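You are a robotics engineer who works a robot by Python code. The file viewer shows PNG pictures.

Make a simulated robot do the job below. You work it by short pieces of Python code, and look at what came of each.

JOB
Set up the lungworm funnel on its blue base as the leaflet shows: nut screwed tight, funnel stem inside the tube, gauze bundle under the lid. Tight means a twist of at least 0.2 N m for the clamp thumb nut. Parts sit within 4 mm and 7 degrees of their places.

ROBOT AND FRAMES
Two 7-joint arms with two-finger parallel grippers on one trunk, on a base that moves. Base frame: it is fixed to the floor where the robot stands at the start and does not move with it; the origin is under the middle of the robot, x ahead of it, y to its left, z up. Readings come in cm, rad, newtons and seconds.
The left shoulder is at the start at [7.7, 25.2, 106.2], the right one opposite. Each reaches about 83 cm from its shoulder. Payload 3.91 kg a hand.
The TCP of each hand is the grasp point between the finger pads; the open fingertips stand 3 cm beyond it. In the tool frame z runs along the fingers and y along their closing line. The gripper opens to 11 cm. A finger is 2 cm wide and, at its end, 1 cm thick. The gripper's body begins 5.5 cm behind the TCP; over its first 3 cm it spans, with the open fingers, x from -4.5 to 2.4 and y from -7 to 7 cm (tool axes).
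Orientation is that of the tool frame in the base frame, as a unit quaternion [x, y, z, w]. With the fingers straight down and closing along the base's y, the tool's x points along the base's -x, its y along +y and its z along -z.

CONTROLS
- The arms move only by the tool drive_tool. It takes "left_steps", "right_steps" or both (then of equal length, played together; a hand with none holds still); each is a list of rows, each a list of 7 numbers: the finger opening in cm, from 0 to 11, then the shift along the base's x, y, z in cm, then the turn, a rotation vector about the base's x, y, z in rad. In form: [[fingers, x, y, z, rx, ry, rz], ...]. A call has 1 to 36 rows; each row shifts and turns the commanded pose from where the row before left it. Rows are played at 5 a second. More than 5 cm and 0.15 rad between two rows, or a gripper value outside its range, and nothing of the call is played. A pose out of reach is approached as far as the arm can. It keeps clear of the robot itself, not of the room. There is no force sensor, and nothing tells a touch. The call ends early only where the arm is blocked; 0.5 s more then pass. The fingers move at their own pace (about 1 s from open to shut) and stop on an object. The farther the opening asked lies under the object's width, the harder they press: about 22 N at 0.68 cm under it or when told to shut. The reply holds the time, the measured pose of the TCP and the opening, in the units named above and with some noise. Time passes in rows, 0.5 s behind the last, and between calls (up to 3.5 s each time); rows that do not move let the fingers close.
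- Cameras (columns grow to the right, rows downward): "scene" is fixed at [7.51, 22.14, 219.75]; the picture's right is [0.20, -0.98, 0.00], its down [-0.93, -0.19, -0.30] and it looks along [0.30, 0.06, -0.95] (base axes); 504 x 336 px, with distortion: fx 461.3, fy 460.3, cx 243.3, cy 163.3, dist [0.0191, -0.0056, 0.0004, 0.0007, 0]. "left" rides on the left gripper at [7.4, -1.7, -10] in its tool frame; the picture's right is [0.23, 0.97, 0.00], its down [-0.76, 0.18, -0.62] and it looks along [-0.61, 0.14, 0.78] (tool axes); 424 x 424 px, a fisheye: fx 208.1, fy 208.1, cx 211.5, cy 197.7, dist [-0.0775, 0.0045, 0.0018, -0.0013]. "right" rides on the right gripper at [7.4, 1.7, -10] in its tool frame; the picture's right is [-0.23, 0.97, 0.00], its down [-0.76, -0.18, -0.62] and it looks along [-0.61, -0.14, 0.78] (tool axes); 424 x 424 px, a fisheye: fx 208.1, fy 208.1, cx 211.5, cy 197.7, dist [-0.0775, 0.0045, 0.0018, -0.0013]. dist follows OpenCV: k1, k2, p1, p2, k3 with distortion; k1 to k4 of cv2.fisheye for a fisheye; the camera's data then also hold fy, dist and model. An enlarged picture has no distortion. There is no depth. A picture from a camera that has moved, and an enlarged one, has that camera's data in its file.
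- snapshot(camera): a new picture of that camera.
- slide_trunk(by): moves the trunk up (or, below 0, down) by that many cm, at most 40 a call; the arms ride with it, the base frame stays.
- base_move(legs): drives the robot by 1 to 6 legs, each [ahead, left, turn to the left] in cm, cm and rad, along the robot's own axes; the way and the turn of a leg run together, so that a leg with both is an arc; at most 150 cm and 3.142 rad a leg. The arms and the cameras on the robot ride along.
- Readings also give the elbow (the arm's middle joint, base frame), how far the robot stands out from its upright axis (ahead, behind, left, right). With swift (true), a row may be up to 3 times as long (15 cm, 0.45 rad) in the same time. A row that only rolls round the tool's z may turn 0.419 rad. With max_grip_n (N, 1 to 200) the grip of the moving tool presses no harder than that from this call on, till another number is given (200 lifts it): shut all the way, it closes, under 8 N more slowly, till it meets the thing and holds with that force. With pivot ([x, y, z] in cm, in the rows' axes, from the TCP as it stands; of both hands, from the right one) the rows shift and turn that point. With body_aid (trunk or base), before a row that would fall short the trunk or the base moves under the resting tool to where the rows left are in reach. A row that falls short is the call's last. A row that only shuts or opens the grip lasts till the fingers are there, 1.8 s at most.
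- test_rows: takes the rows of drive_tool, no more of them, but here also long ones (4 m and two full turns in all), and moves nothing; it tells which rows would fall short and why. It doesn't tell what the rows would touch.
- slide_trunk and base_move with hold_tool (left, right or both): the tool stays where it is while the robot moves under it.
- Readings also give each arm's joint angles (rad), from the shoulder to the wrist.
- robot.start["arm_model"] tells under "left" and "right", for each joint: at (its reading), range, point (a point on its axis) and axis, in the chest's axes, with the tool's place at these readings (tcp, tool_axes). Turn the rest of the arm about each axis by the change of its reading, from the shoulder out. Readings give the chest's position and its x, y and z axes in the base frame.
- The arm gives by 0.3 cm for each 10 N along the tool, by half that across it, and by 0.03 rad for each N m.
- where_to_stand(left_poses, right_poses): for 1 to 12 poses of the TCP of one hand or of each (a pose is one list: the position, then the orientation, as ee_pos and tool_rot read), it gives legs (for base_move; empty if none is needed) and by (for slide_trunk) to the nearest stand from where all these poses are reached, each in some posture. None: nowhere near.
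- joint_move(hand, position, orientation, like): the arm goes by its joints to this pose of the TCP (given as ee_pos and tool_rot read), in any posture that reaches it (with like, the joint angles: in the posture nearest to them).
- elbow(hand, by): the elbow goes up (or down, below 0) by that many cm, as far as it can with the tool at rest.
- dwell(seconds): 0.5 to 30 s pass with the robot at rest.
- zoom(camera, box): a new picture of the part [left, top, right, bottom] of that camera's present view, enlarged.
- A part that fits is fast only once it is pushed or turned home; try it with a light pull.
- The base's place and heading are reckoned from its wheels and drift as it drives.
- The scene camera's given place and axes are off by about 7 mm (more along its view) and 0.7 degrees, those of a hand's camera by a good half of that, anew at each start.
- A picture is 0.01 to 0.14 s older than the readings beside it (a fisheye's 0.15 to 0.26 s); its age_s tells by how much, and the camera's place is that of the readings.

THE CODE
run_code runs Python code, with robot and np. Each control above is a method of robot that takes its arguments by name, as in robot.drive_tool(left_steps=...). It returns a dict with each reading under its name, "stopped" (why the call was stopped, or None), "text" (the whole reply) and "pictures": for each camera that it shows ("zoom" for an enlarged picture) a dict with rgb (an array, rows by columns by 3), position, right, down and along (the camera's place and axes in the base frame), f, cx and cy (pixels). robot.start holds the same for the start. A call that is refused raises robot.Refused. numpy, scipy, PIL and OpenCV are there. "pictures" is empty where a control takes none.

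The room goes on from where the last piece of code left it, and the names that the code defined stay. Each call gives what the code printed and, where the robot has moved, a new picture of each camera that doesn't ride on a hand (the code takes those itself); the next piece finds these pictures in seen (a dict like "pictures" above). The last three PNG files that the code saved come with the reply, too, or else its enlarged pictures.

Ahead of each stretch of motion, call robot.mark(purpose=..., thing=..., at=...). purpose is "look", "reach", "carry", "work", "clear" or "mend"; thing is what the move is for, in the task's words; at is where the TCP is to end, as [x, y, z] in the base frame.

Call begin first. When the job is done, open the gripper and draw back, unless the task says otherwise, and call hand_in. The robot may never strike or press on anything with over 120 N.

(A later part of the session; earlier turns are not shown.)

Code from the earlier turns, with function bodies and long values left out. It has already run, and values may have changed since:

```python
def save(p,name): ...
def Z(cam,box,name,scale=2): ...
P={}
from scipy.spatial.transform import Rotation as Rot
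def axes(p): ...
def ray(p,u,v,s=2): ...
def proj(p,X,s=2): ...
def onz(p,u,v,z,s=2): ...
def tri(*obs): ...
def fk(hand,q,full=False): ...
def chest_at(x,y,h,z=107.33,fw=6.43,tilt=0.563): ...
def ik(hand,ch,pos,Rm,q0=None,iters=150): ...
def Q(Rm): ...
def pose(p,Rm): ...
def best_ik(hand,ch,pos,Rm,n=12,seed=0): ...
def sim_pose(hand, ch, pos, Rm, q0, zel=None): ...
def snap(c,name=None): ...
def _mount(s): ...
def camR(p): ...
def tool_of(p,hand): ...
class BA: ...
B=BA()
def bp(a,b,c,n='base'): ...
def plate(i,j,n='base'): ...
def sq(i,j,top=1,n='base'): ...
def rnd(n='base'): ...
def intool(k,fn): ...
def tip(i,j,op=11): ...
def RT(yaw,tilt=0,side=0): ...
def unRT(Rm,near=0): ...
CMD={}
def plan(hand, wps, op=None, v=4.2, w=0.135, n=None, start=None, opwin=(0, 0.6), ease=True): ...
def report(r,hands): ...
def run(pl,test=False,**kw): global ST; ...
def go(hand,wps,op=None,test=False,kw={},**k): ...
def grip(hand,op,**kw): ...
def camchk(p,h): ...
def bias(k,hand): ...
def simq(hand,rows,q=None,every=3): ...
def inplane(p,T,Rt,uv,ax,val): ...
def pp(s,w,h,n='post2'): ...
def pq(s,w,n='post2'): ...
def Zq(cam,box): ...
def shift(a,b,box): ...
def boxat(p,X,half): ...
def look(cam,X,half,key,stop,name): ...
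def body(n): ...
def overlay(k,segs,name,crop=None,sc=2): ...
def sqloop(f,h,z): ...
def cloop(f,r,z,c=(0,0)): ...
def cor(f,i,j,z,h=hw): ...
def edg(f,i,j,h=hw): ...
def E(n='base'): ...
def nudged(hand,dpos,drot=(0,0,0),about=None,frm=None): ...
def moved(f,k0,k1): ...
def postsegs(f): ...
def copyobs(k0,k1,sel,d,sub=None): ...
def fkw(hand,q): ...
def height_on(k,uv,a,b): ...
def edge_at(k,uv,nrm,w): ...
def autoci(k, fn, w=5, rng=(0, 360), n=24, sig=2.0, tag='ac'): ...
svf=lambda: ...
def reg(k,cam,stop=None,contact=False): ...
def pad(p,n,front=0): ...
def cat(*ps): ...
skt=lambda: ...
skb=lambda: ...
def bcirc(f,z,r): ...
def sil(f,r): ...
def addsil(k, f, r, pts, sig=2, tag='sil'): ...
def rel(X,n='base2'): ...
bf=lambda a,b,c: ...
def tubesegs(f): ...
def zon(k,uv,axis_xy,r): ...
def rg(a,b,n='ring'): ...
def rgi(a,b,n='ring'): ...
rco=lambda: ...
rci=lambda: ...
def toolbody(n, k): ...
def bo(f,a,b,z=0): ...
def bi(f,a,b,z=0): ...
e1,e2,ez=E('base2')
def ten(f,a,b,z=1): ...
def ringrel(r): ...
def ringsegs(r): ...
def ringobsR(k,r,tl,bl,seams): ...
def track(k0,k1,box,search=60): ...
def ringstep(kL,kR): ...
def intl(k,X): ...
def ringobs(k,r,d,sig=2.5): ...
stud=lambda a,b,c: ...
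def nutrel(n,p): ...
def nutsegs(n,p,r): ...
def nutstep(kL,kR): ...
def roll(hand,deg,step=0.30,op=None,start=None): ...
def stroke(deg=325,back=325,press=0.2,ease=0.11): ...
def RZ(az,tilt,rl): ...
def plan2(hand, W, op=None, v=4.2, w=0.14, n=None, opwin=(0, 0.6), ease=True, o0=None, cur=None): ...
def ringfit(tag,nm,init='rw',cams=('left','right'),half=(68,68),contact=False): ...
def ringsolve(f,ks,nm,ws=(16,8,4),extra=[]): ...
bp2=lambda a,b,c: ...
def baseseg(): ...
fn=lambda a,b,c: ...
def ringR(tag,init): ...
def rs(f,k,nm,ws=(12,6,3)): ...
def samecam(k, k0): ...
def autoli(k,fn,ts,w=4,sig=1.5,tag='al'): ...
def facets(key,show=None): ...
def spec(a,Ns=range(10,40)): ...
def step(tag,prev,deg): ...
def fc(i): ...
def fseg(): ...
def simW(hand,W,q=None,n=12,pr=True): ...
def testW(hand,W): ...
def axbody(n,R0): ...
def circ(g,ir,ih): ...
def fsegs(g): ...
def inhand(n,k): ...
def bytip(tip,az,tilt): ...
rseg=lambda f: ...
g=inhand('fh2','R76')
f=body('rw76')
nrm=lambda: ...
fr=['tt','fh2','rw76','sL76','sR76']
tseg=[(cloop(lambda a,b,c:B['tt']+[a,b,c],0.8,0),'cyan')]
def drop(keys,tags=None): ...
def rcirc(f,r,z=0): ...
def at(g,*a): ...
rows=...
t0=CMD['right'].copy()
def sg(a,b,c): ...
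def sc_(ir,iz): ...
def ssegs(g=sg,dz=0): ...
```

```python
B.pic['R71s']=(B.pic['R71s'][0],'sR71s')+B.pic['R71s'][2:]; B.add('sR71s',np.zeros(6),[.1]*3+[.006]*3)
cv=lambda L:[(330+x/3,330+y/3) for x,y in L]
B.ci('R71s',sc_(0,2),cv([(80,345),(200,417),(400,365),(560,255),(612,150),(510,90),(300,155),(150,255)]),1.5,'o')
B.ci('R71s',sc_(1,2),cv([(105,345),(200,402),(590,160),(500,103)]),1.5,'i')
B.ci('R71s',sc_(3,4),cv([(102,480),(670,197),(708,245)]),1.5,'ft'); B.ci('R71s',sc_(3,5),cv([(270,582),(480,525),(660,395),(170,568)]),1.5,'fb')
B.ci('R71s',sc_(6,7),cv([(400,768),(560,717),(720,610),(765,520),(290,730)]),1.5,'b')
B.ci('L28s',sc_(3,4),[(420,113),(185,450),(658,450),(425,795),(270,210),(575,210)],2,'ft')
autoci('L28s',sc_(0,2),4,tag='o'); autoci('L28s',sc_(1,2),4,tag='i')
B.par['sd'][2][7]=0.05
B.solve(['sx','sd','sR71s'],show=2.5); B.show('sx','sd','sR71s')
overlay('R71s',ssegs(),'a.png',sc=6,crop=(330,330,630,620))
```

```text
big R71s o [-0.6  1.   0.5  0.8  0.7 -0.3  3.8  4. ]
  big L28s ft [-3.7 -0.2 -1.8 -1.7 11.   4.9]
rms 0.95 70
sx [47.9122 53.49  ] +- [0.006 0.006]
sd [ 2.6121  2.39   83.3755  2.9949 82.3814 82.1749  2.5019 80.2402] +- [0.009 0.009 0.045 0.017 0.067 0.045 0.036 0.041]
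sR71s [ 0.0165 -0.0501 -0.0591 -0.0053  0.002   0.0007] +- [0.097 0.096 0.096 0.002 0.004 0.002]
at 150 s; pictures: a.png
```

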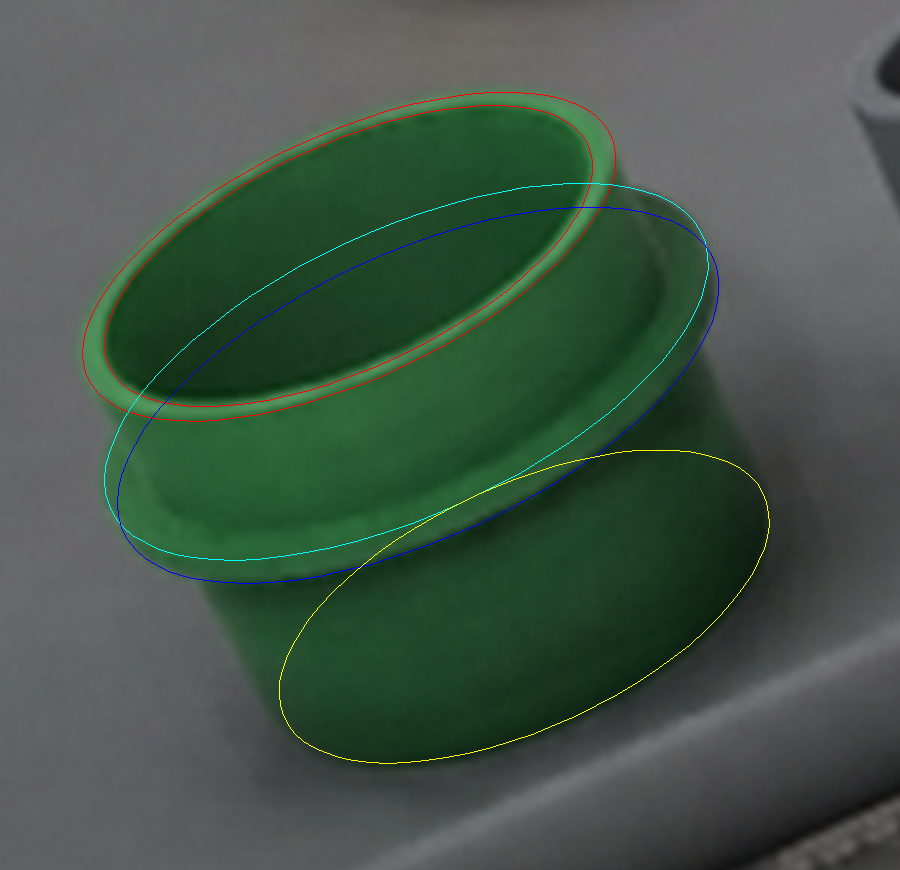

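```python
t0=CMD['right'].copy(); t0[2]-=0.25
p0=([[0,0,0,-0.25,0,0,0],[7.4,0,0,0,0,0,0]],t0,7.4)
WR=[list(t0[:3])+[90,0,180],[70.8,-5.0,104.2,90,7,180],[68.5,-13,104.5,85,42,180],[66,-20,102,80,75,180]]
p1=plan2('right',WR,7.4,v=3.0,w=0.13,o0=7.4,cur=t0); prr=cat(p0,p1)
Sg=np.r_[B['sx']+[0.1,-0.15],85.5]
WL=[list(CMD['left'][:3])+[-90,58,-80],[53,31,97.5,-90,27,-85],[48.6,49.5,90.2,-90,3,-90],list(Sg+[0,-0.2,2.0])+[-90,0,-90],list(Sg)+[-90,0,-90]]
pl=plan2('left',WL,7.2,v=4.2,w=0.14)
n=max(len(pl[0])+3,len(prr[0])); pl=pad(pl,n,front=2); prr=pad(prr,n)
for h,p in(('left',pl),('right',prr)):
    T=CMD[h][:3].copy(); Rm=RT(*CMD[h][3:])
    for r_ in p[0]:
        T=T+r_[1:4]; Rm=Rot.from_rotvec(r_[4:]).as_matrix()@Rm; print(h,T.round(1),'tips',(T+3*Rm[:,2]).round(1),round(r_[0],1))
run({'left':pl,'right':prr},test=True); _=simq('right',prr[0])
```

```text
left [ 57.   11.  102.5] tips [ 57.    8.5 100.9] 7.0
left [ 57.   11.  102.5] tips [ 57.    8.5 100.9] 7.0
left [ 56.6  13.2 102.1] tips [ 56.6  10.8 100.3] 7.0
left [ 55.9  16.8 101.3] tips [55.9 14.6 99.3] 7.1
left [ 55.1  20.8 100.4] tips [55.1 18.7 98.2] 7.1
left [54.3 24.7 99.3] tips [54.3 22.9 96.9] 7.1
left [53.5 28.6 98.2] tips [53.5 27.1 95.6] 7.1
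left [52.7 32.5 97. ] tips [52.7 31.2 94.3] 7.2
left [51.7 36.3 95.8] tips [51.7 35.3 93. ] 7.2
left [50.8 40.1 94.4] tips [50.8 39.4 91.5] 7.2
left [49.8 43.9 92.9] tips [49.8 43.4 90. ] 7.2
left [49.  47.6 91.2] tips [49.  47.3 88.2] 7.2
left [48.3 51.2 89.3] tips [48.3 51.1 86.3] 7.2
left [48.  53.2 87.2] tips [48.  53.2 84.2] 7.2
left [48.  53.3 85.5] tips [48.  53.3 82.5] 7.2
left [48.  53.3 85.5] tips [48.  53.3 82.5] 7.2
right [ 71.   -3.7 101.8] tips [71.  -3.7 98.8] 0
right [ 71.   -3.7 101.8] tips [71.  -3.7 98.8] 7.4
right [ 70.9  -4.3 103.3] tips [ 70.9  -4.1 100.3] 7.4
right [ 70.7  -5.6 104.3] tips [ 70.7  -5.1 101.3] 7.4
right [ 70.3  -7.2 104.4] tips [ 70.3  -6.3 101.5] 7.4
right [ 69.8  -8.8 104.4] tips [ 69.9  -7.6 101.7] 7.4
right [ 69.3 -10.5 104.5] tips [ 69.4  -9.  101.9] 7.4
right [ 68.8 -12.2 104.5] tips [ 68.9 -10.3 102.1] 7.4
right [ 68.3 -13.8 104.5] tips [ 68.5 -11.6 102.4] 7.4
right [ 67.7 -15.3 104.2] tips [ 68.  -12.9 102.3] 7.4
right [ 67.2 -16.8 103.6] tips [ 67.5 -14.2 102.1] 7.4
right [ 66.7 -18.3 102.9] tips [ 67.1 -15.6 101.7] 7.4
right [ 66.2 -19.4 102.3] tips [ 66.7 -16.6 101.4] 7.4
right [ 66. -20. 102.] tips [ 66.5 -17.1 101.2] 7.4
right [ 66. -20. 102.] tips [ 66.5 -17.1 101.2] 7.4
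right [ 66. -20. 102.] tips [ 66.5 -17.1 101.2] 7.4
[16, 16] every row is in reach
0 [ 71.  -4. 102.] [ 2.549  0.367 -1.71   1.552 -1.183  1.594 -0.305] el [ 59. -32. 119.] wr [ 71.  -4. 121.] 0.0
3 [ 71.  -6. 104.] [ 2.547  0.506 -1.639  1.63  -1.144  1.52  -0.331] el [ 58. -37. 118.] wr [ 71.  -9. 123.] 0.0
6 [ 69. -11. 104.] [ 2.445  0.849 -1.533  1.87  -1.095  1.257 -0.372] el [ 54. -47. 114.] wr [ 69. -20. 121.] 0.0
9 [ 68. -15. 104.] [ 2.27   1.17  -1.437  2.042 -0.958  0.963 -0.557] el [ 47. -54. 109.] wr [ 66. -30. 116.] 0.0
12 [ 66. -19. 102.] [ 2.005  1.418 -1.374  2.133 -0.58   0.693 -1.043] el [ 40. -58. 106.] wr [ 63. -37. 108.] 0.0
15 [ 66. -20. 102.] [ 1.961  1.447 -1.369  2.139 -0.487  0.667 -1.154] el [ 39. -58. 106.] wr [ 63. -38. 107.] 0.0
at 150 s; pictures: scene
```

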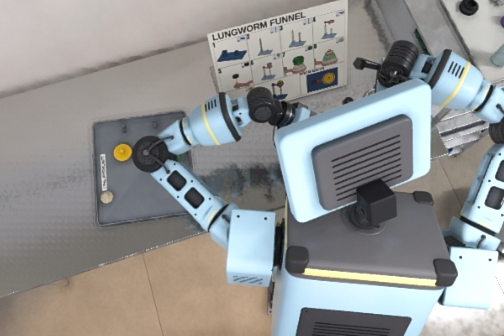

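```python
robot.mark(purpose='carry',thing='funnel',at=[float(x) for x in t0[:3]])
r=run({'right':([[0,0,0,-0.25,0,0,0]],t0,0)})
P['L78f']=Z('left',P['L77f']['box'],'a.png')
robot.mark(purpose='clear',thing='funnel',at=[66,-20,102])
r=grip('right',7.4)
P['L78']=Z('left',P['L76']['box'],'b.png'); reg('L78','left','sL78'); P['L79f']=Z('left',P['L77f']['box'],'c.png')
```

```text
right cmd [ 70.98  -3.72 101.82 -90.    -0.     0.  ] meas-cmd [-0.18  -0.16   0.22  -0.081 -0.486 -0.   ] open 5.65 
  q [2.55, 0.375, -1.705, 1.56, -1.183, 1.592, -0.304] elbow [58.99, -32.45, 118.85]
t 149.9 stopped None chest [24.47, -1.23, 107.39]
right cmd [ 70.98  -3.72 101.82 -90.    -0.     0.  ] meas-cmd [-0.17  -0.17  -0.1   -0.     0.081  0.243] open 7.46 
  q [2.548, 0.374, -1.71, 1.564, -1.189, 1.592, -0.3] elbow [59.17, -32.43, 119.22]
t 150.5 stopped None chest [24.5, -1.21, 107.38]
at 151 s; pictures: scene, a.png, b.png, c.png
```

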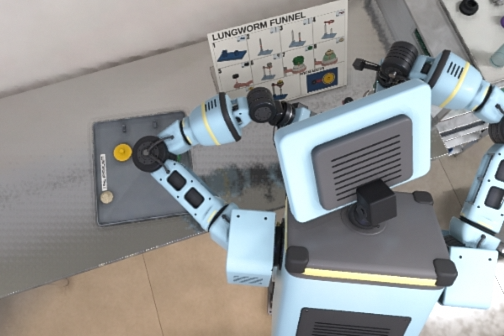

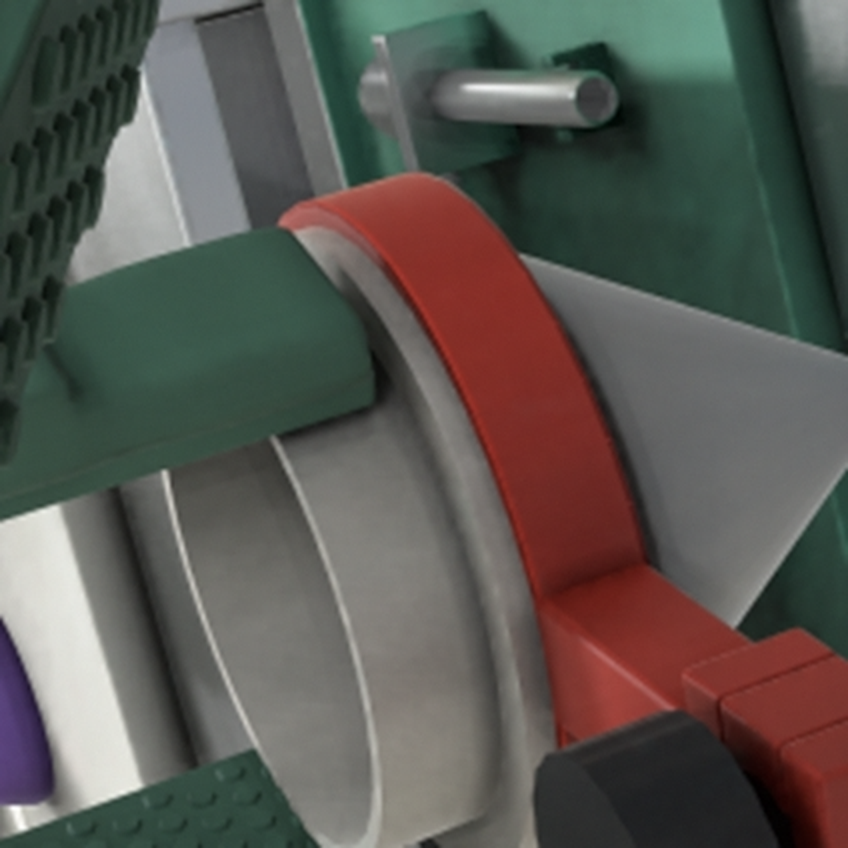

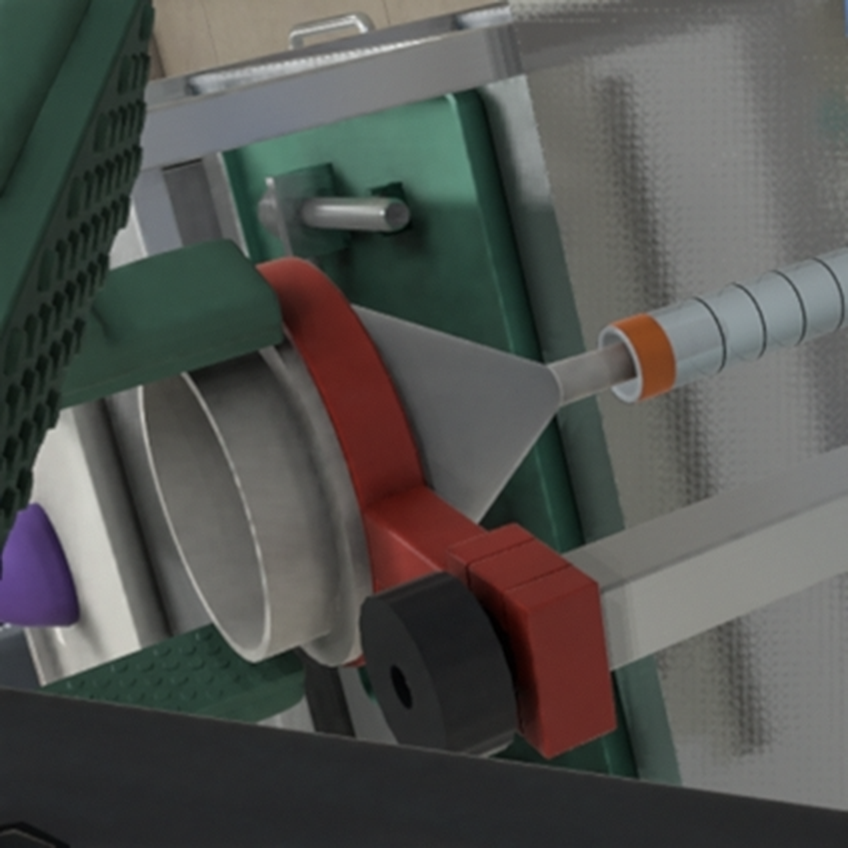

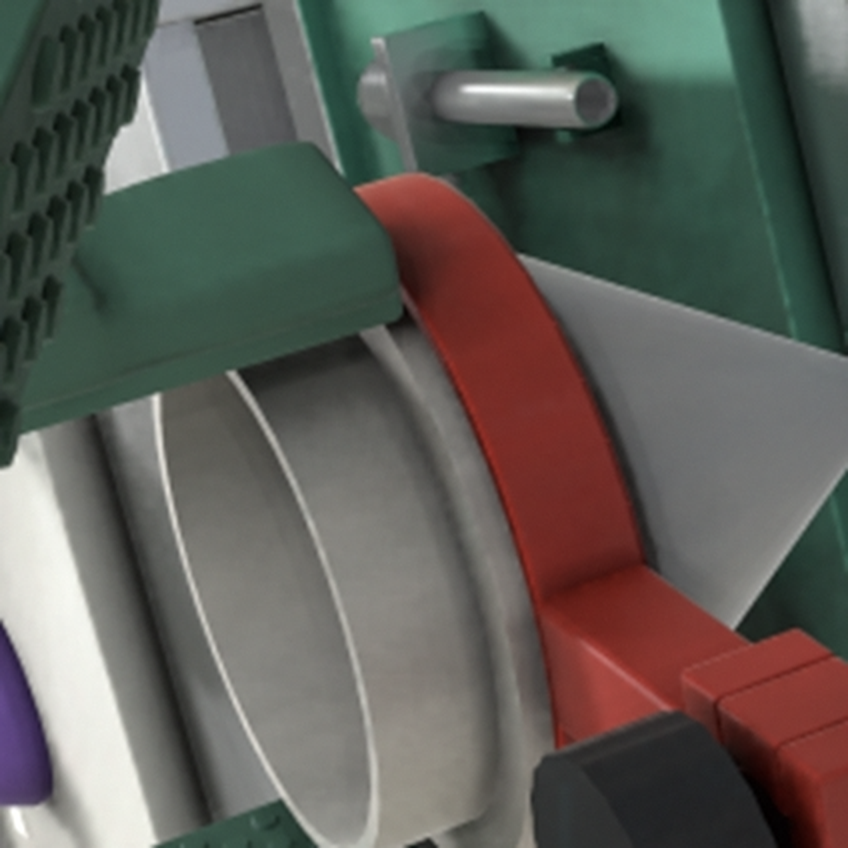

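```python
WR=[list(CMD['right'][:3])+[90,0,180],[70.8,-4.8,104.2,90,6,180],[68.5,-13,104.5,85,42,180],[66,-20,102,80,75,180]]
prr=plan2('right',WR,7.4,v=3.0,w=0.13)
WL=[list(CMD['left'][:3])+[-90,58,-80],[53,31,97.5,-90,27,-85],[48.5,50.2,90.6,-90,2,-90],list(Sg+[0,-0.15,2.6])+[-90,0,-90]]
p1=plan2('left',WL,7.2,v=4.2,w=0.14)
t1=p1[1].copy(); t1[:3]=Sg
p2=([[7.2,0,0.15,-1.6,0,0,0],[7.2,0,0,-1.0,0,0,0]],t1,7.2); pl=cat(p1,p2)
n=max(len(pl[0])+1,len(prr[0])); pl=pad(pl,n); prr=pad(prr,n); print(np.round(pl[0][-6:],2))
robot.mark(purpose='reach',thing='sieve',at=[float(x) for x in Sg])
r=run({'left':pl,'right':prr})
look('left',np.r_[B['sx'],82.6],70,'L80','sL80','L.png'); overlay('L80',ssegs(),'L.png')
look('right',np.array([70.8,-3.8,98.]),50,'R80','sR80','R.png'); a=snap('right','a.png')
```

```text
[[ 7.2  -0.74  3.5  -1.69  0.06  0.    0.01]
 [ 7.2  -0.41  2.37 -1.72  0.03  0.    0.  ]
 [ 7.2  -0.18  1.15 -1.08  0.01  0.    0.  ]
 [ 7.2   0.    0.15 -1.6   0.    0.    0.  ]
 [ 7.2   0.    0.   -1.    0.    0.    0.  ]
 [ 7.2   0.    0.    0.    0.    0.    0.  ]]
left cmd [48.012 53.34  85.5    0.    -0.     0.   ] meas-cmd [-0.292  0.07  -0.03  -0.115  0.    -0.229] open 7.18 
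  q [1.817, 1.754, -1.346, 2.065, 1.583, -1.468, 0.209] elbow [17.43, 56.71, 107.76]
right cmd [  66.  -20.  102. -100.  -75.    0.] meas-cmd [-0.16   0.04   0.17   0.15  -0.183  0.507] open 7.46 
  q [1.95, 1.454, -1.347, 2.147, -0.489, 0.665, -1.148] elbow [39.04, -57.99, 105.41]
t 154.0 stopped None chest [24.51, -1.11, 107.19]
at 154 s; pictures: scene, L.png, R.png, a.png
```

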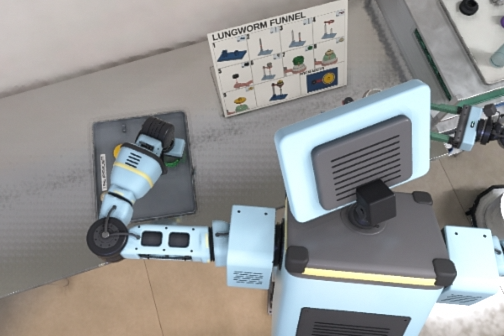

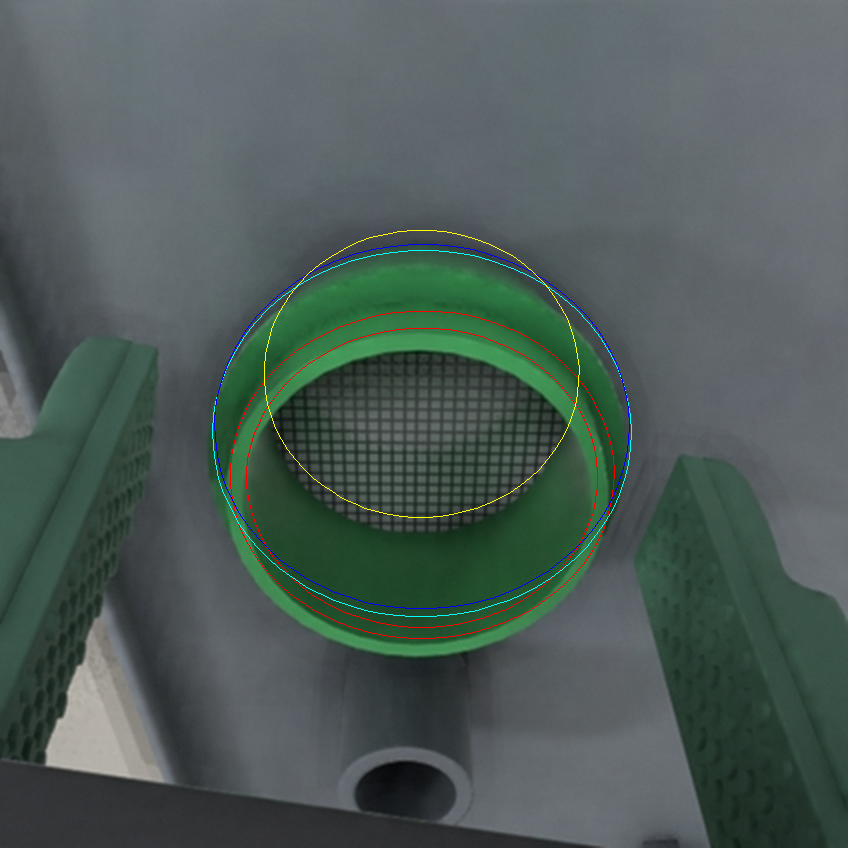

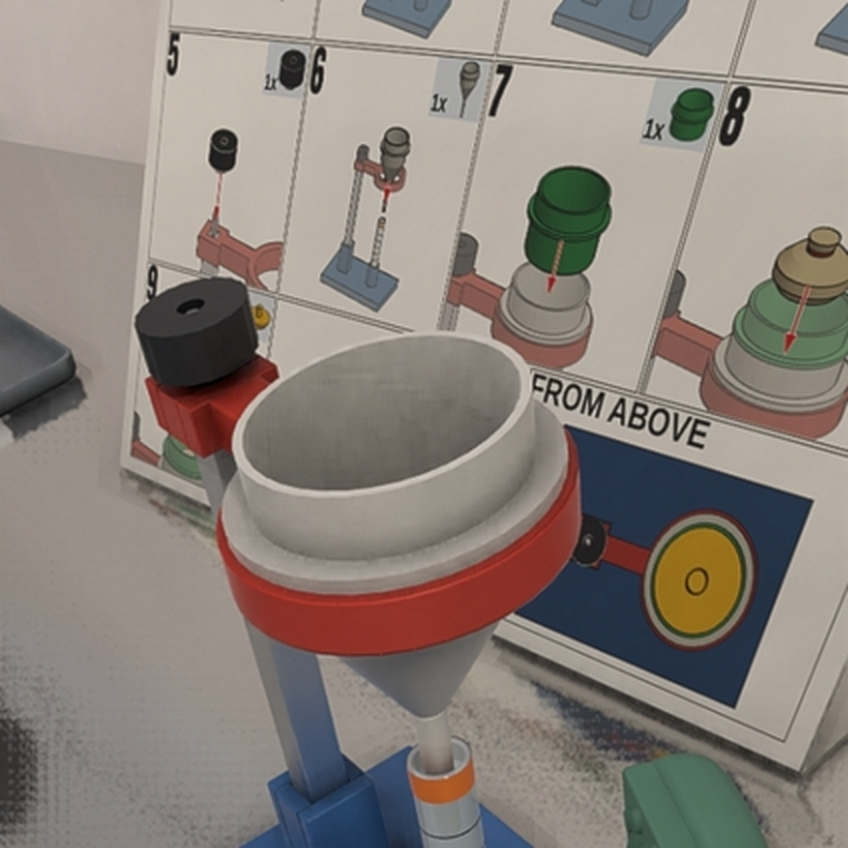

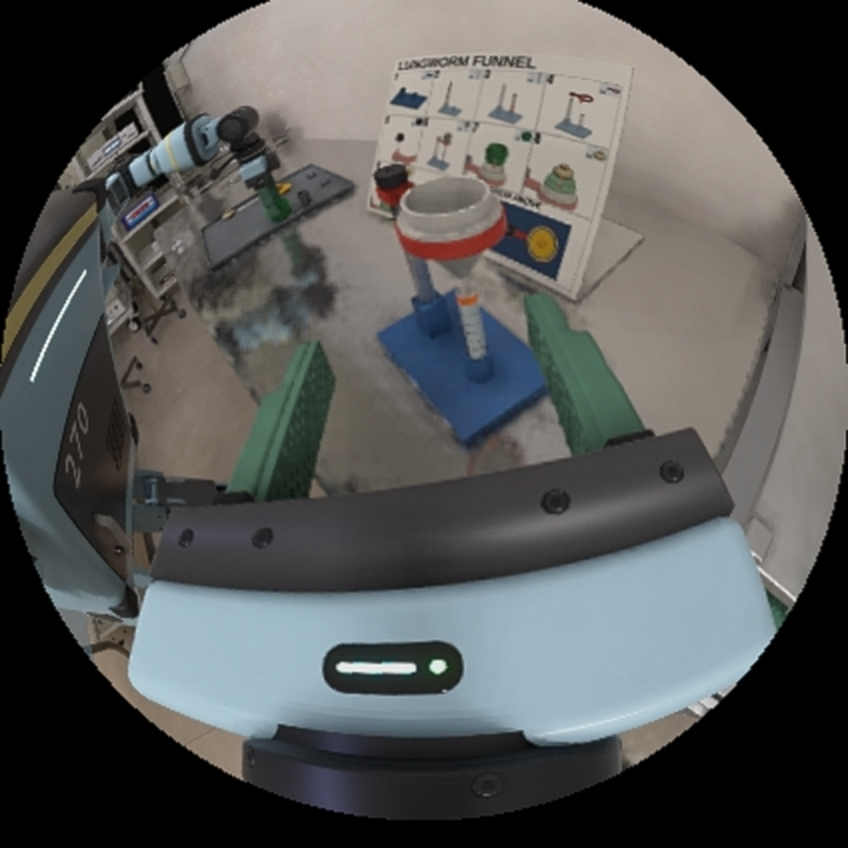

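```python
B.par['sL80'][2][:]=[.3]*3+[.0015]*3
B.ci('L80',sc_(0,2),[(420,657),(228,495),(608,495),(420,333)],3,'o'); B.ci('L80',sc_(1,2),[(420,351),(420,645),(244,495),(592,495)],3,'i'); B.solve(['sL80'])
for w in(4,3):
    autoci('L80',sc_(0,2),w,(20,160),tag='o'); autoci('L80',sc_(1,2),w,tag='i'); B.solve(['sL80'])
print(bias('L80','left'),intl('L80',sg(0,0,B['sd'][2]))); overlay('L80',ssegs(),'L.png')
look('right',np.r_[B['sx'],84],16,'R80s','sR80','R.png')
```

```text
rms 0.29 8
rms 0.17 33
rms 0.18 33
[-0.393  0.068 -0.094 -0.102 -0.041 -0.149] [-0.295  0.088  2.03 ]
at 154 s; pictures: L.png, R.png
```

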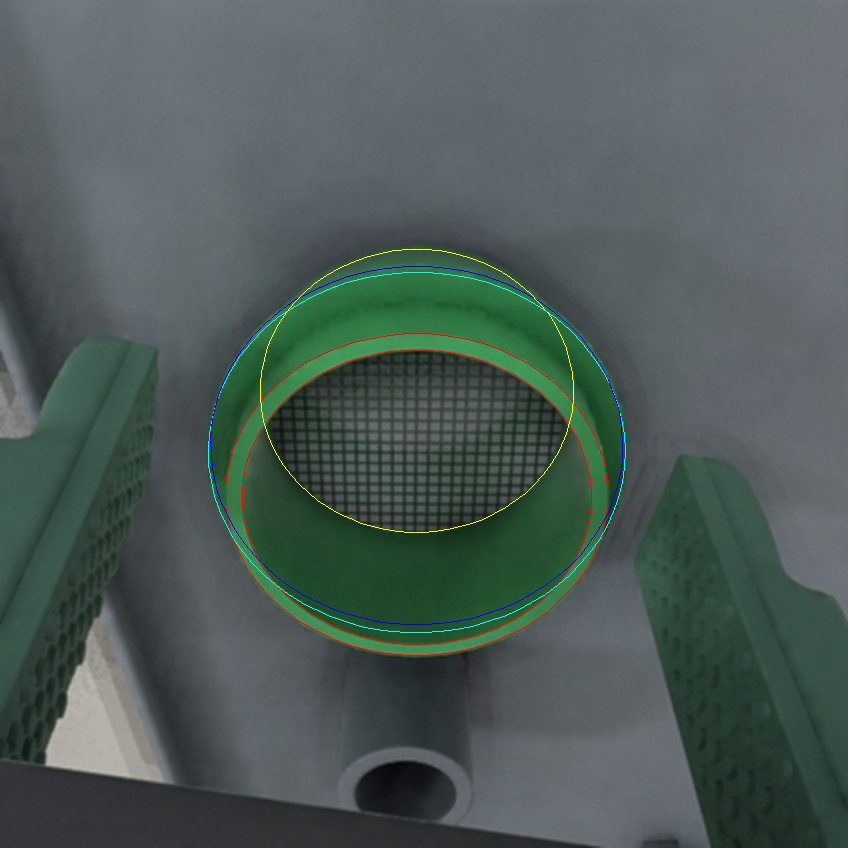

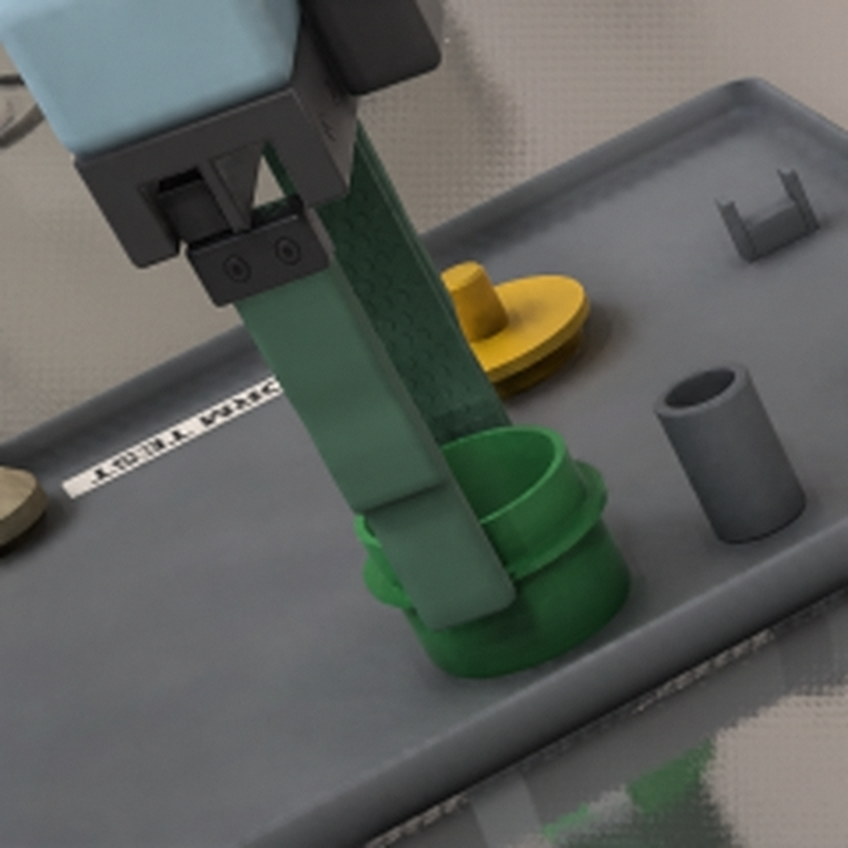

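```python
t0=nudged('left',[0.29,0.09,0.1])
robot.mark(purpose='reach',thing='sieve',at=[float(x) for x in t0[:3]])
r=run({'left':([[6.5,0.29,0.09,0.1,0,0,0],[0,0,0,0,0,0,0],[0,0,0,0,0,0,0]],t0,0)})
P['L81']=Z('left',P['L80']['box'],'L.png'); reg('L81','left','sL81',True)
Rdn=RZ(90,0,180); B.add('fu',[70.78,-3.83,100.1,0,0],[.2,.2,.1,.01,.01]); fu=axbody('fu',Rdn)
look('right',np.array([70.8,-3.8,98.]),50,'R81','sR81','R.png')
B.ci('R81',circ(fu,0,None),[(233,450),(440,333),(533,385),(320,500),(460,463)],4,'o'); B.solve(['fu','sR81'])
for w in(5,3):
    autoci('R81',circ(fu,1,None),w,tag='i'); autoci('R81',circ(fu,0,None),w,(180,350),tag='o'); autoci('L78',circ(fu,1,None),w+2,(140,330),tag='i'); autoci('R81',circ(fu,2,4),w,(20,160),tag='fl')
    B.solve(['fu','sR81','sL78'])
B.show('fu'); print(rel(fu(0,0,0)),rel(fu(0,0,11.14)))
overlay('R81',fsegs(fu)+baseseg(),'R.png'); overlay('L78',fsegs(fu)+baseseg(),'a.png')
```

```text
left cmd [48.302 53.43  85.6    0.    -0.     0.   ] meas-cmd [-0.062 -0.02   0.08  -0.115 -0.114 -0.229] open 5.11 
  q [1.819, 1.742, -1.337, 2.051, 1.585, -1.478, 0.208] elbow [17.7, 56.75, 107.64]
t 155.1 stopped None chest [24.51, -1.11, 107.19]
rms 0.42 5
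  big R81 o [ 0.7  2.1 -2.2 -2.1 -2.1 -2.7  1.8 -5.4  1.   0.6]
rms 0.73 44
rms 0.67 46
fu [ 70.8074  -4.0065 100.2113   0.0033   0.0075] +- [0.062 0.078 0.05  0.005 0.004]
[-0.04  -8.208 18.785] [-0.05  -8.117  7.646]
at 155 s; pictures: scene, L.png, R.png, a.png
```

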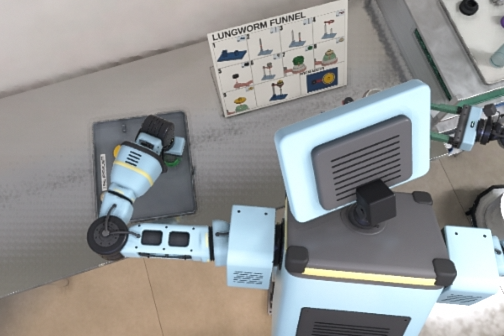

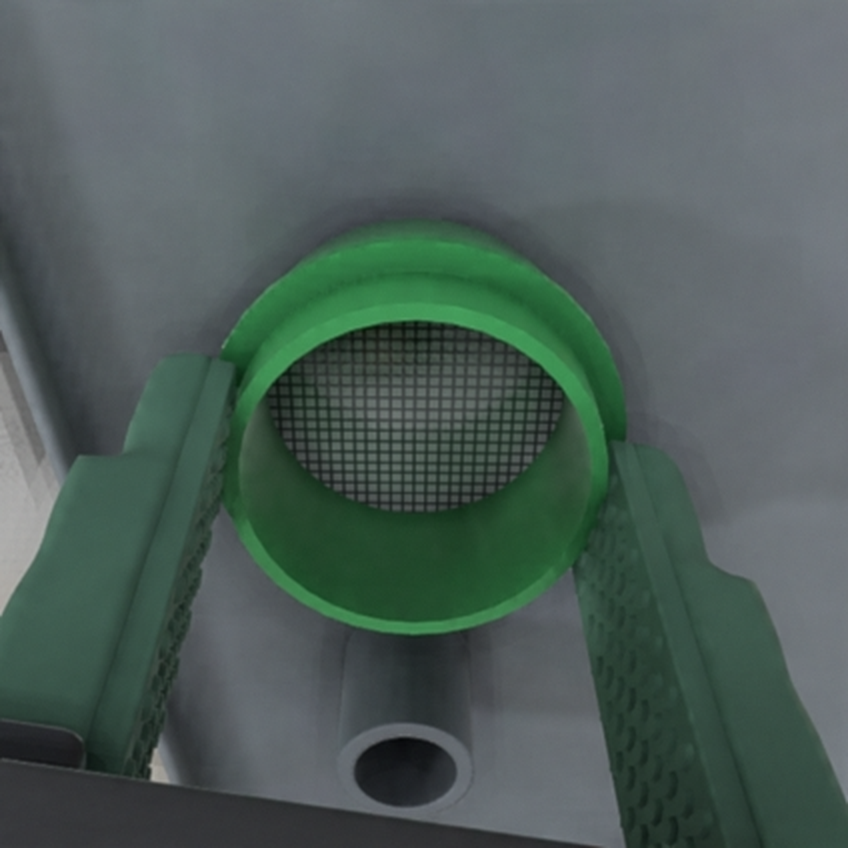

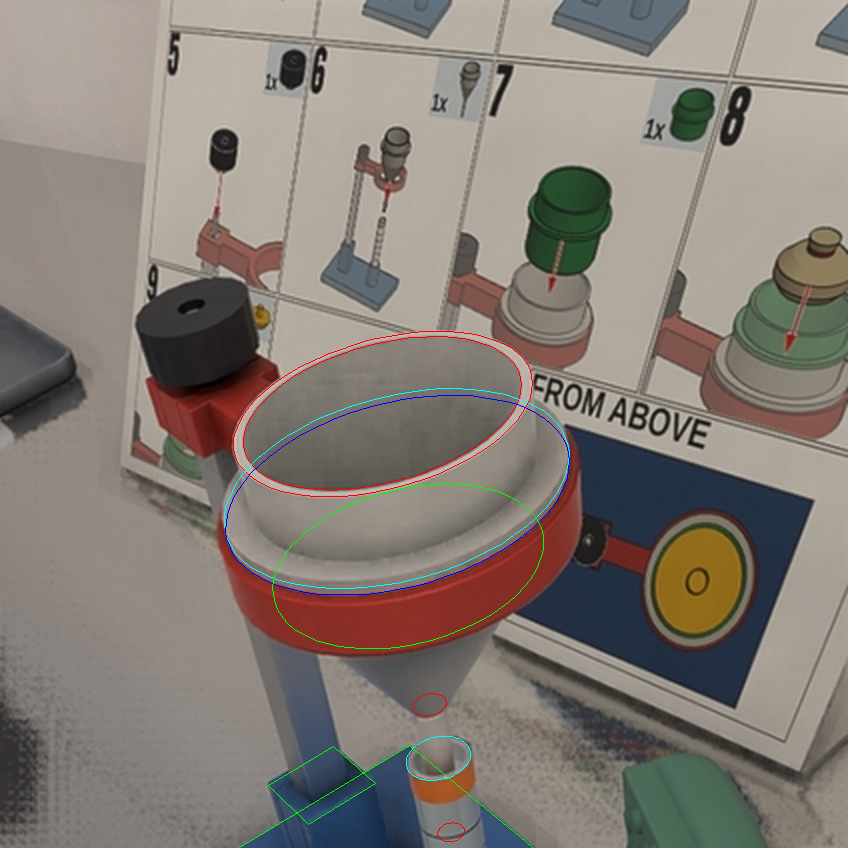

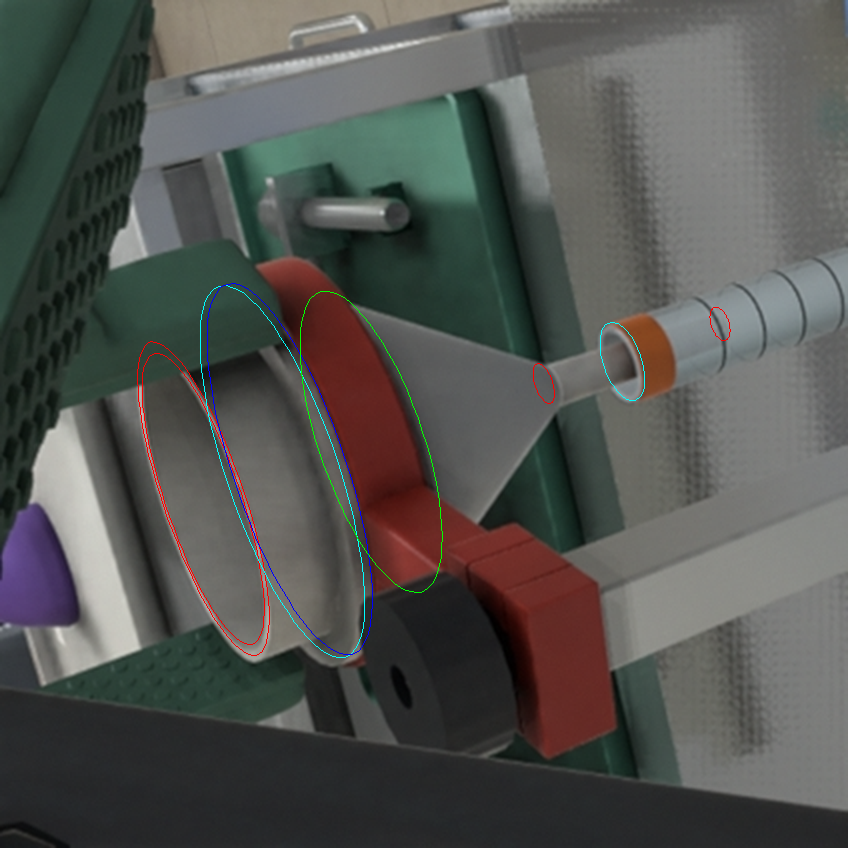

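```python
B.add('sh',[0,0,2.2,0,0],[.3,.1,.2,.02,.01])
def scirc(g,ir,iz): return lambda:(g(0,0,B['sd'][2]-B['sd'][iz]),g(0,0,1)-g(0,0,0),B['sd'][ir])
def ssegs2(g):
    v=B['sd']; return [(cloop(g,v[ir],v[2]-v[iz]),c) for ir,iz,c in((0,2,'red'),(1,2,'red'),(3,4,'cyan'),(3,5,'blue'),(6,7,'yellow'))]
gs=inhand('sh','L81')
B.ci('L81',scirc(gs,0,2),[(415,634),(222,470),(608,470),(415,303)],3,'o'); B.ci('L81',scirc(gs,1,2),[(415,321),(415,622),(238,470),(591,470)],3,'i'); B.solve(['sh'])
for w in(4,3):
    autoci('L81',scirc(gs,0,2),w,(40,140),tag='o'); autoci('L81',scirc(gs,1,2),w,tag='i'); B.solve(['sh'])
B.show('sh')
H=np.array([70.82,-3.9,106.45])
wps=[[48.3,53.0,88.6,0,0,0],[52,42,96.5,0,0,0],[62,17,106.3,0,0,0],[69.3,0,107.3,0,0,0],list(H)+[0,0,0]]
pl=plan('left',wps,0,v=3.9); pl=pad(pl,len(pl[0])+1)
T=CMD['left'][:3].copy()
for r_ in pl[0]: T=T+r_[1:4]; print(T.round(1),np.round(np.linalg.norm(r_[1:4]),1))
run({'left':pl},test=True); _=simq('left',pl[0])
```

```text
rms 0.12 8
rms 0.22 30
rms 0.22 30
sh [ 0.034  -0.0111  2.1421 -0.0012 -0.0014] +- [0.024 0.01  0.04  0.009 0.007]
[48.3 53.2 87.6] 2.0
[48.6 51.8 90.6] 3.3
[49.5 49.  92.8] 3.7
[50.6 45.9 94.5] 3.7
[51.7 42.8 96.1] 3.7
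[52.9 39.6 97.8] 3.7
[54.  36.5 99.4] 3.7
[ 55.3  33.4 101. ] 3.7
[ 56.5  30.2 102.4] 3.7
[ 57.8  27.  103.8] 3.7
[ 59.2  23.7 104.9] 3.7
[ 60.6  20.4 105.8] 3.7
[ 62.   17.  106.3] 3.7
[ 63.4  13.6 106.6] 3.7
[ 64.9  10.2 106.9] 3.7
[ 66.4   6.8 107.1] 3.7
[ 67.9   3.4 107.2] 3.7
[ 69.3  -0.  107.3] 3.7
[ 70.3  -2.6 106.8] 2.8
[ 70.8  -3.9 106.4] 1.5
[ 70.8  -3.9 106.4] 0.0
[21] every row is in reach
0 [48. 53. 88.] [ 1.843  1.742 -1.3    2.059  1.606 -1.533  0.22 ] el [ 18.  57. 108.] wr [ 48.  53. 107.] 0.0
3 [51. 46. 95.] [ 1.948  1.58  -1.136  2.162  1.712 -1.775  0.493] el [ 23.  58. 107.] wr [ 51.  46. 114.] 0.0
6 [54. 37. 99.] [ 2.062  1.253 -1.063  2.176  1.811 -1.941  0.858] el [ 33.  56. 107.] wr [ 54.  37. 118.] 0.0
9 [ 58.  27. 104.] [ 2.244  0.91  -1.152  2.058  1.886 -1.977  1.124] el [ 43.  51. 110.] wr [ 58.  27. 123.] 0.0
12 [ 62.  17. 106.] [ 2.324  0.575 -1.209  1.843  1.868 -1.965  1.254] el [ 51.  43. 113.] wr [ 62.  17. 125.] 0.0
15 [ 66.   7. 107.] [ 2.368  0.253 -1.267  1.531  1.796 -1.934  1.251] el [ 55.  33. 115.] wr [ 66.   7. 126.] 0.0
18 [ 70.  -3. 107.] [ 2.405 -0.059 -1.317  1.128  1.722 -1.895  1.143] el [ 56.  23. 116.] wr [ 70.  -3. 126.] 0.0
20 [ 71.  -4. 106.] [ 2.406 -0.106 -1.326  1.063  1.71  -1.885  1.121] el [ 55.  21. 116.] wr [ 71.  -4. 125.] 0.0
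at 155 s; pictures: scene
```

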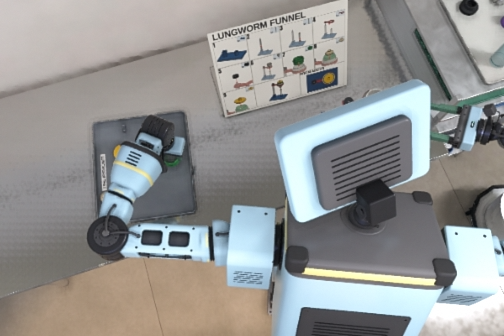

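```python
robot.mark(purpose='carry',thing='sieve',at=[float(x) for x in H])
r=run({'left':pl})
P['L82']=Z('left',[140,70,280,250],'L.png'); reg('L82','left','sL82')
look('right',np.array([70.8,-3.8,101.]),46,'R82','sR82','R.png')
gs=inhand('sh','L82')
for k in('L82','R82'): overlay(k,fsegs(fu)[:4]+ssegs2(gs),k[0]+'.png')
```

```text
left cmd [ 70.82  -3.9  106.45   0.     0.     0.  ] meas-cmd [-0.03   0.01   0.04  -0.114  0.115 -0.114] open 5.11 
  q [2.515, -0.086, -1.511, 1.065, 1.895, -1.773, 1.089] elbow [54.38, 21.41, 118.72]
t 159.5 stopped None chest [24.4, -1.19, 107.19]
at 160 s; pictures: scene, L.png, R.png
```

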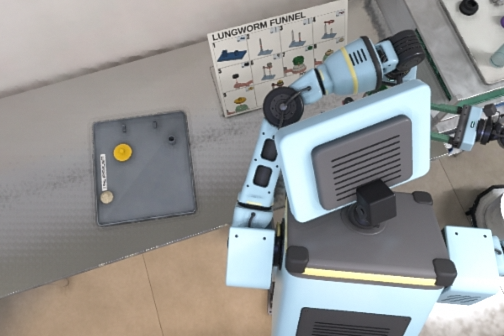

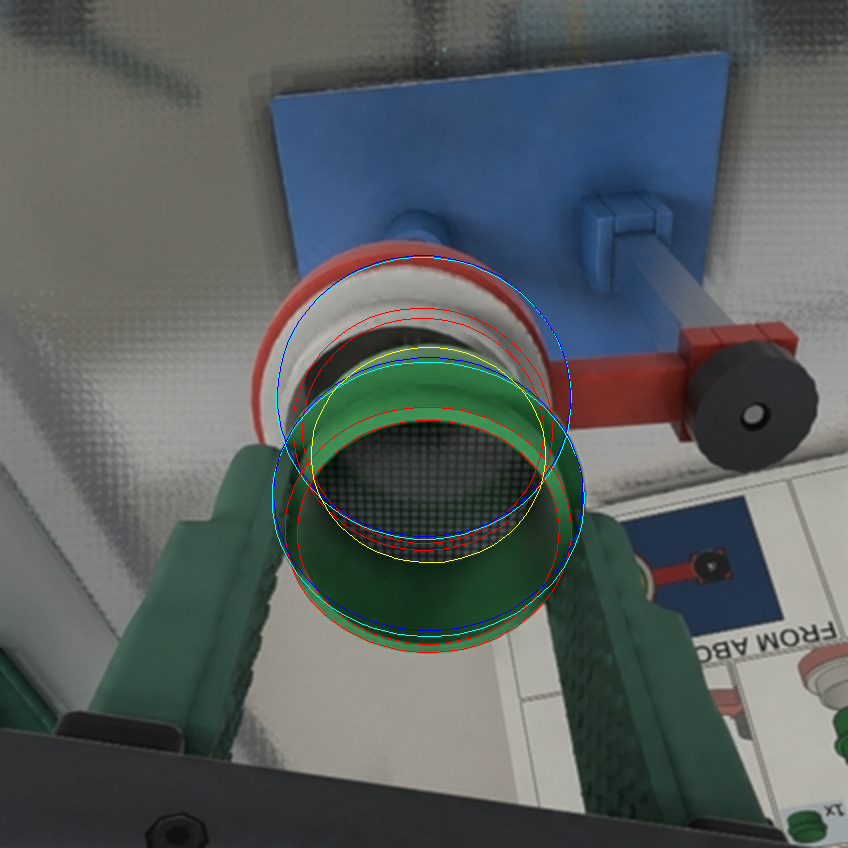

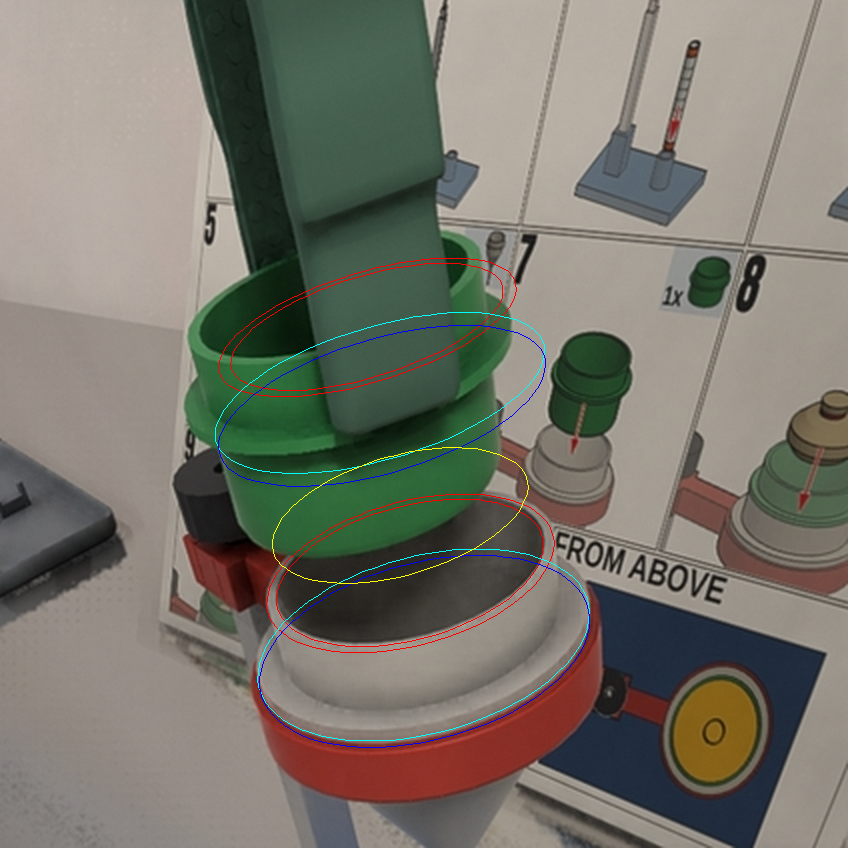

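```python
ST=robot.dwell(seconds=0.5)
P['L83']=Z('left',[140,70,280,250],'L.png'); reg('L83','left','sL83')
look('right',np.array([70.8,-3.8,101.]),46,'R83','sR83','R.png')
gs=inhand('sh','L83')
for k in('L83','R83'): overlay(k,fsegs(fu)[:4]+ssegs2(gs),k[0]+'.png')
```

```text
at 160 s; pictures: scene, L.png, R.png
```

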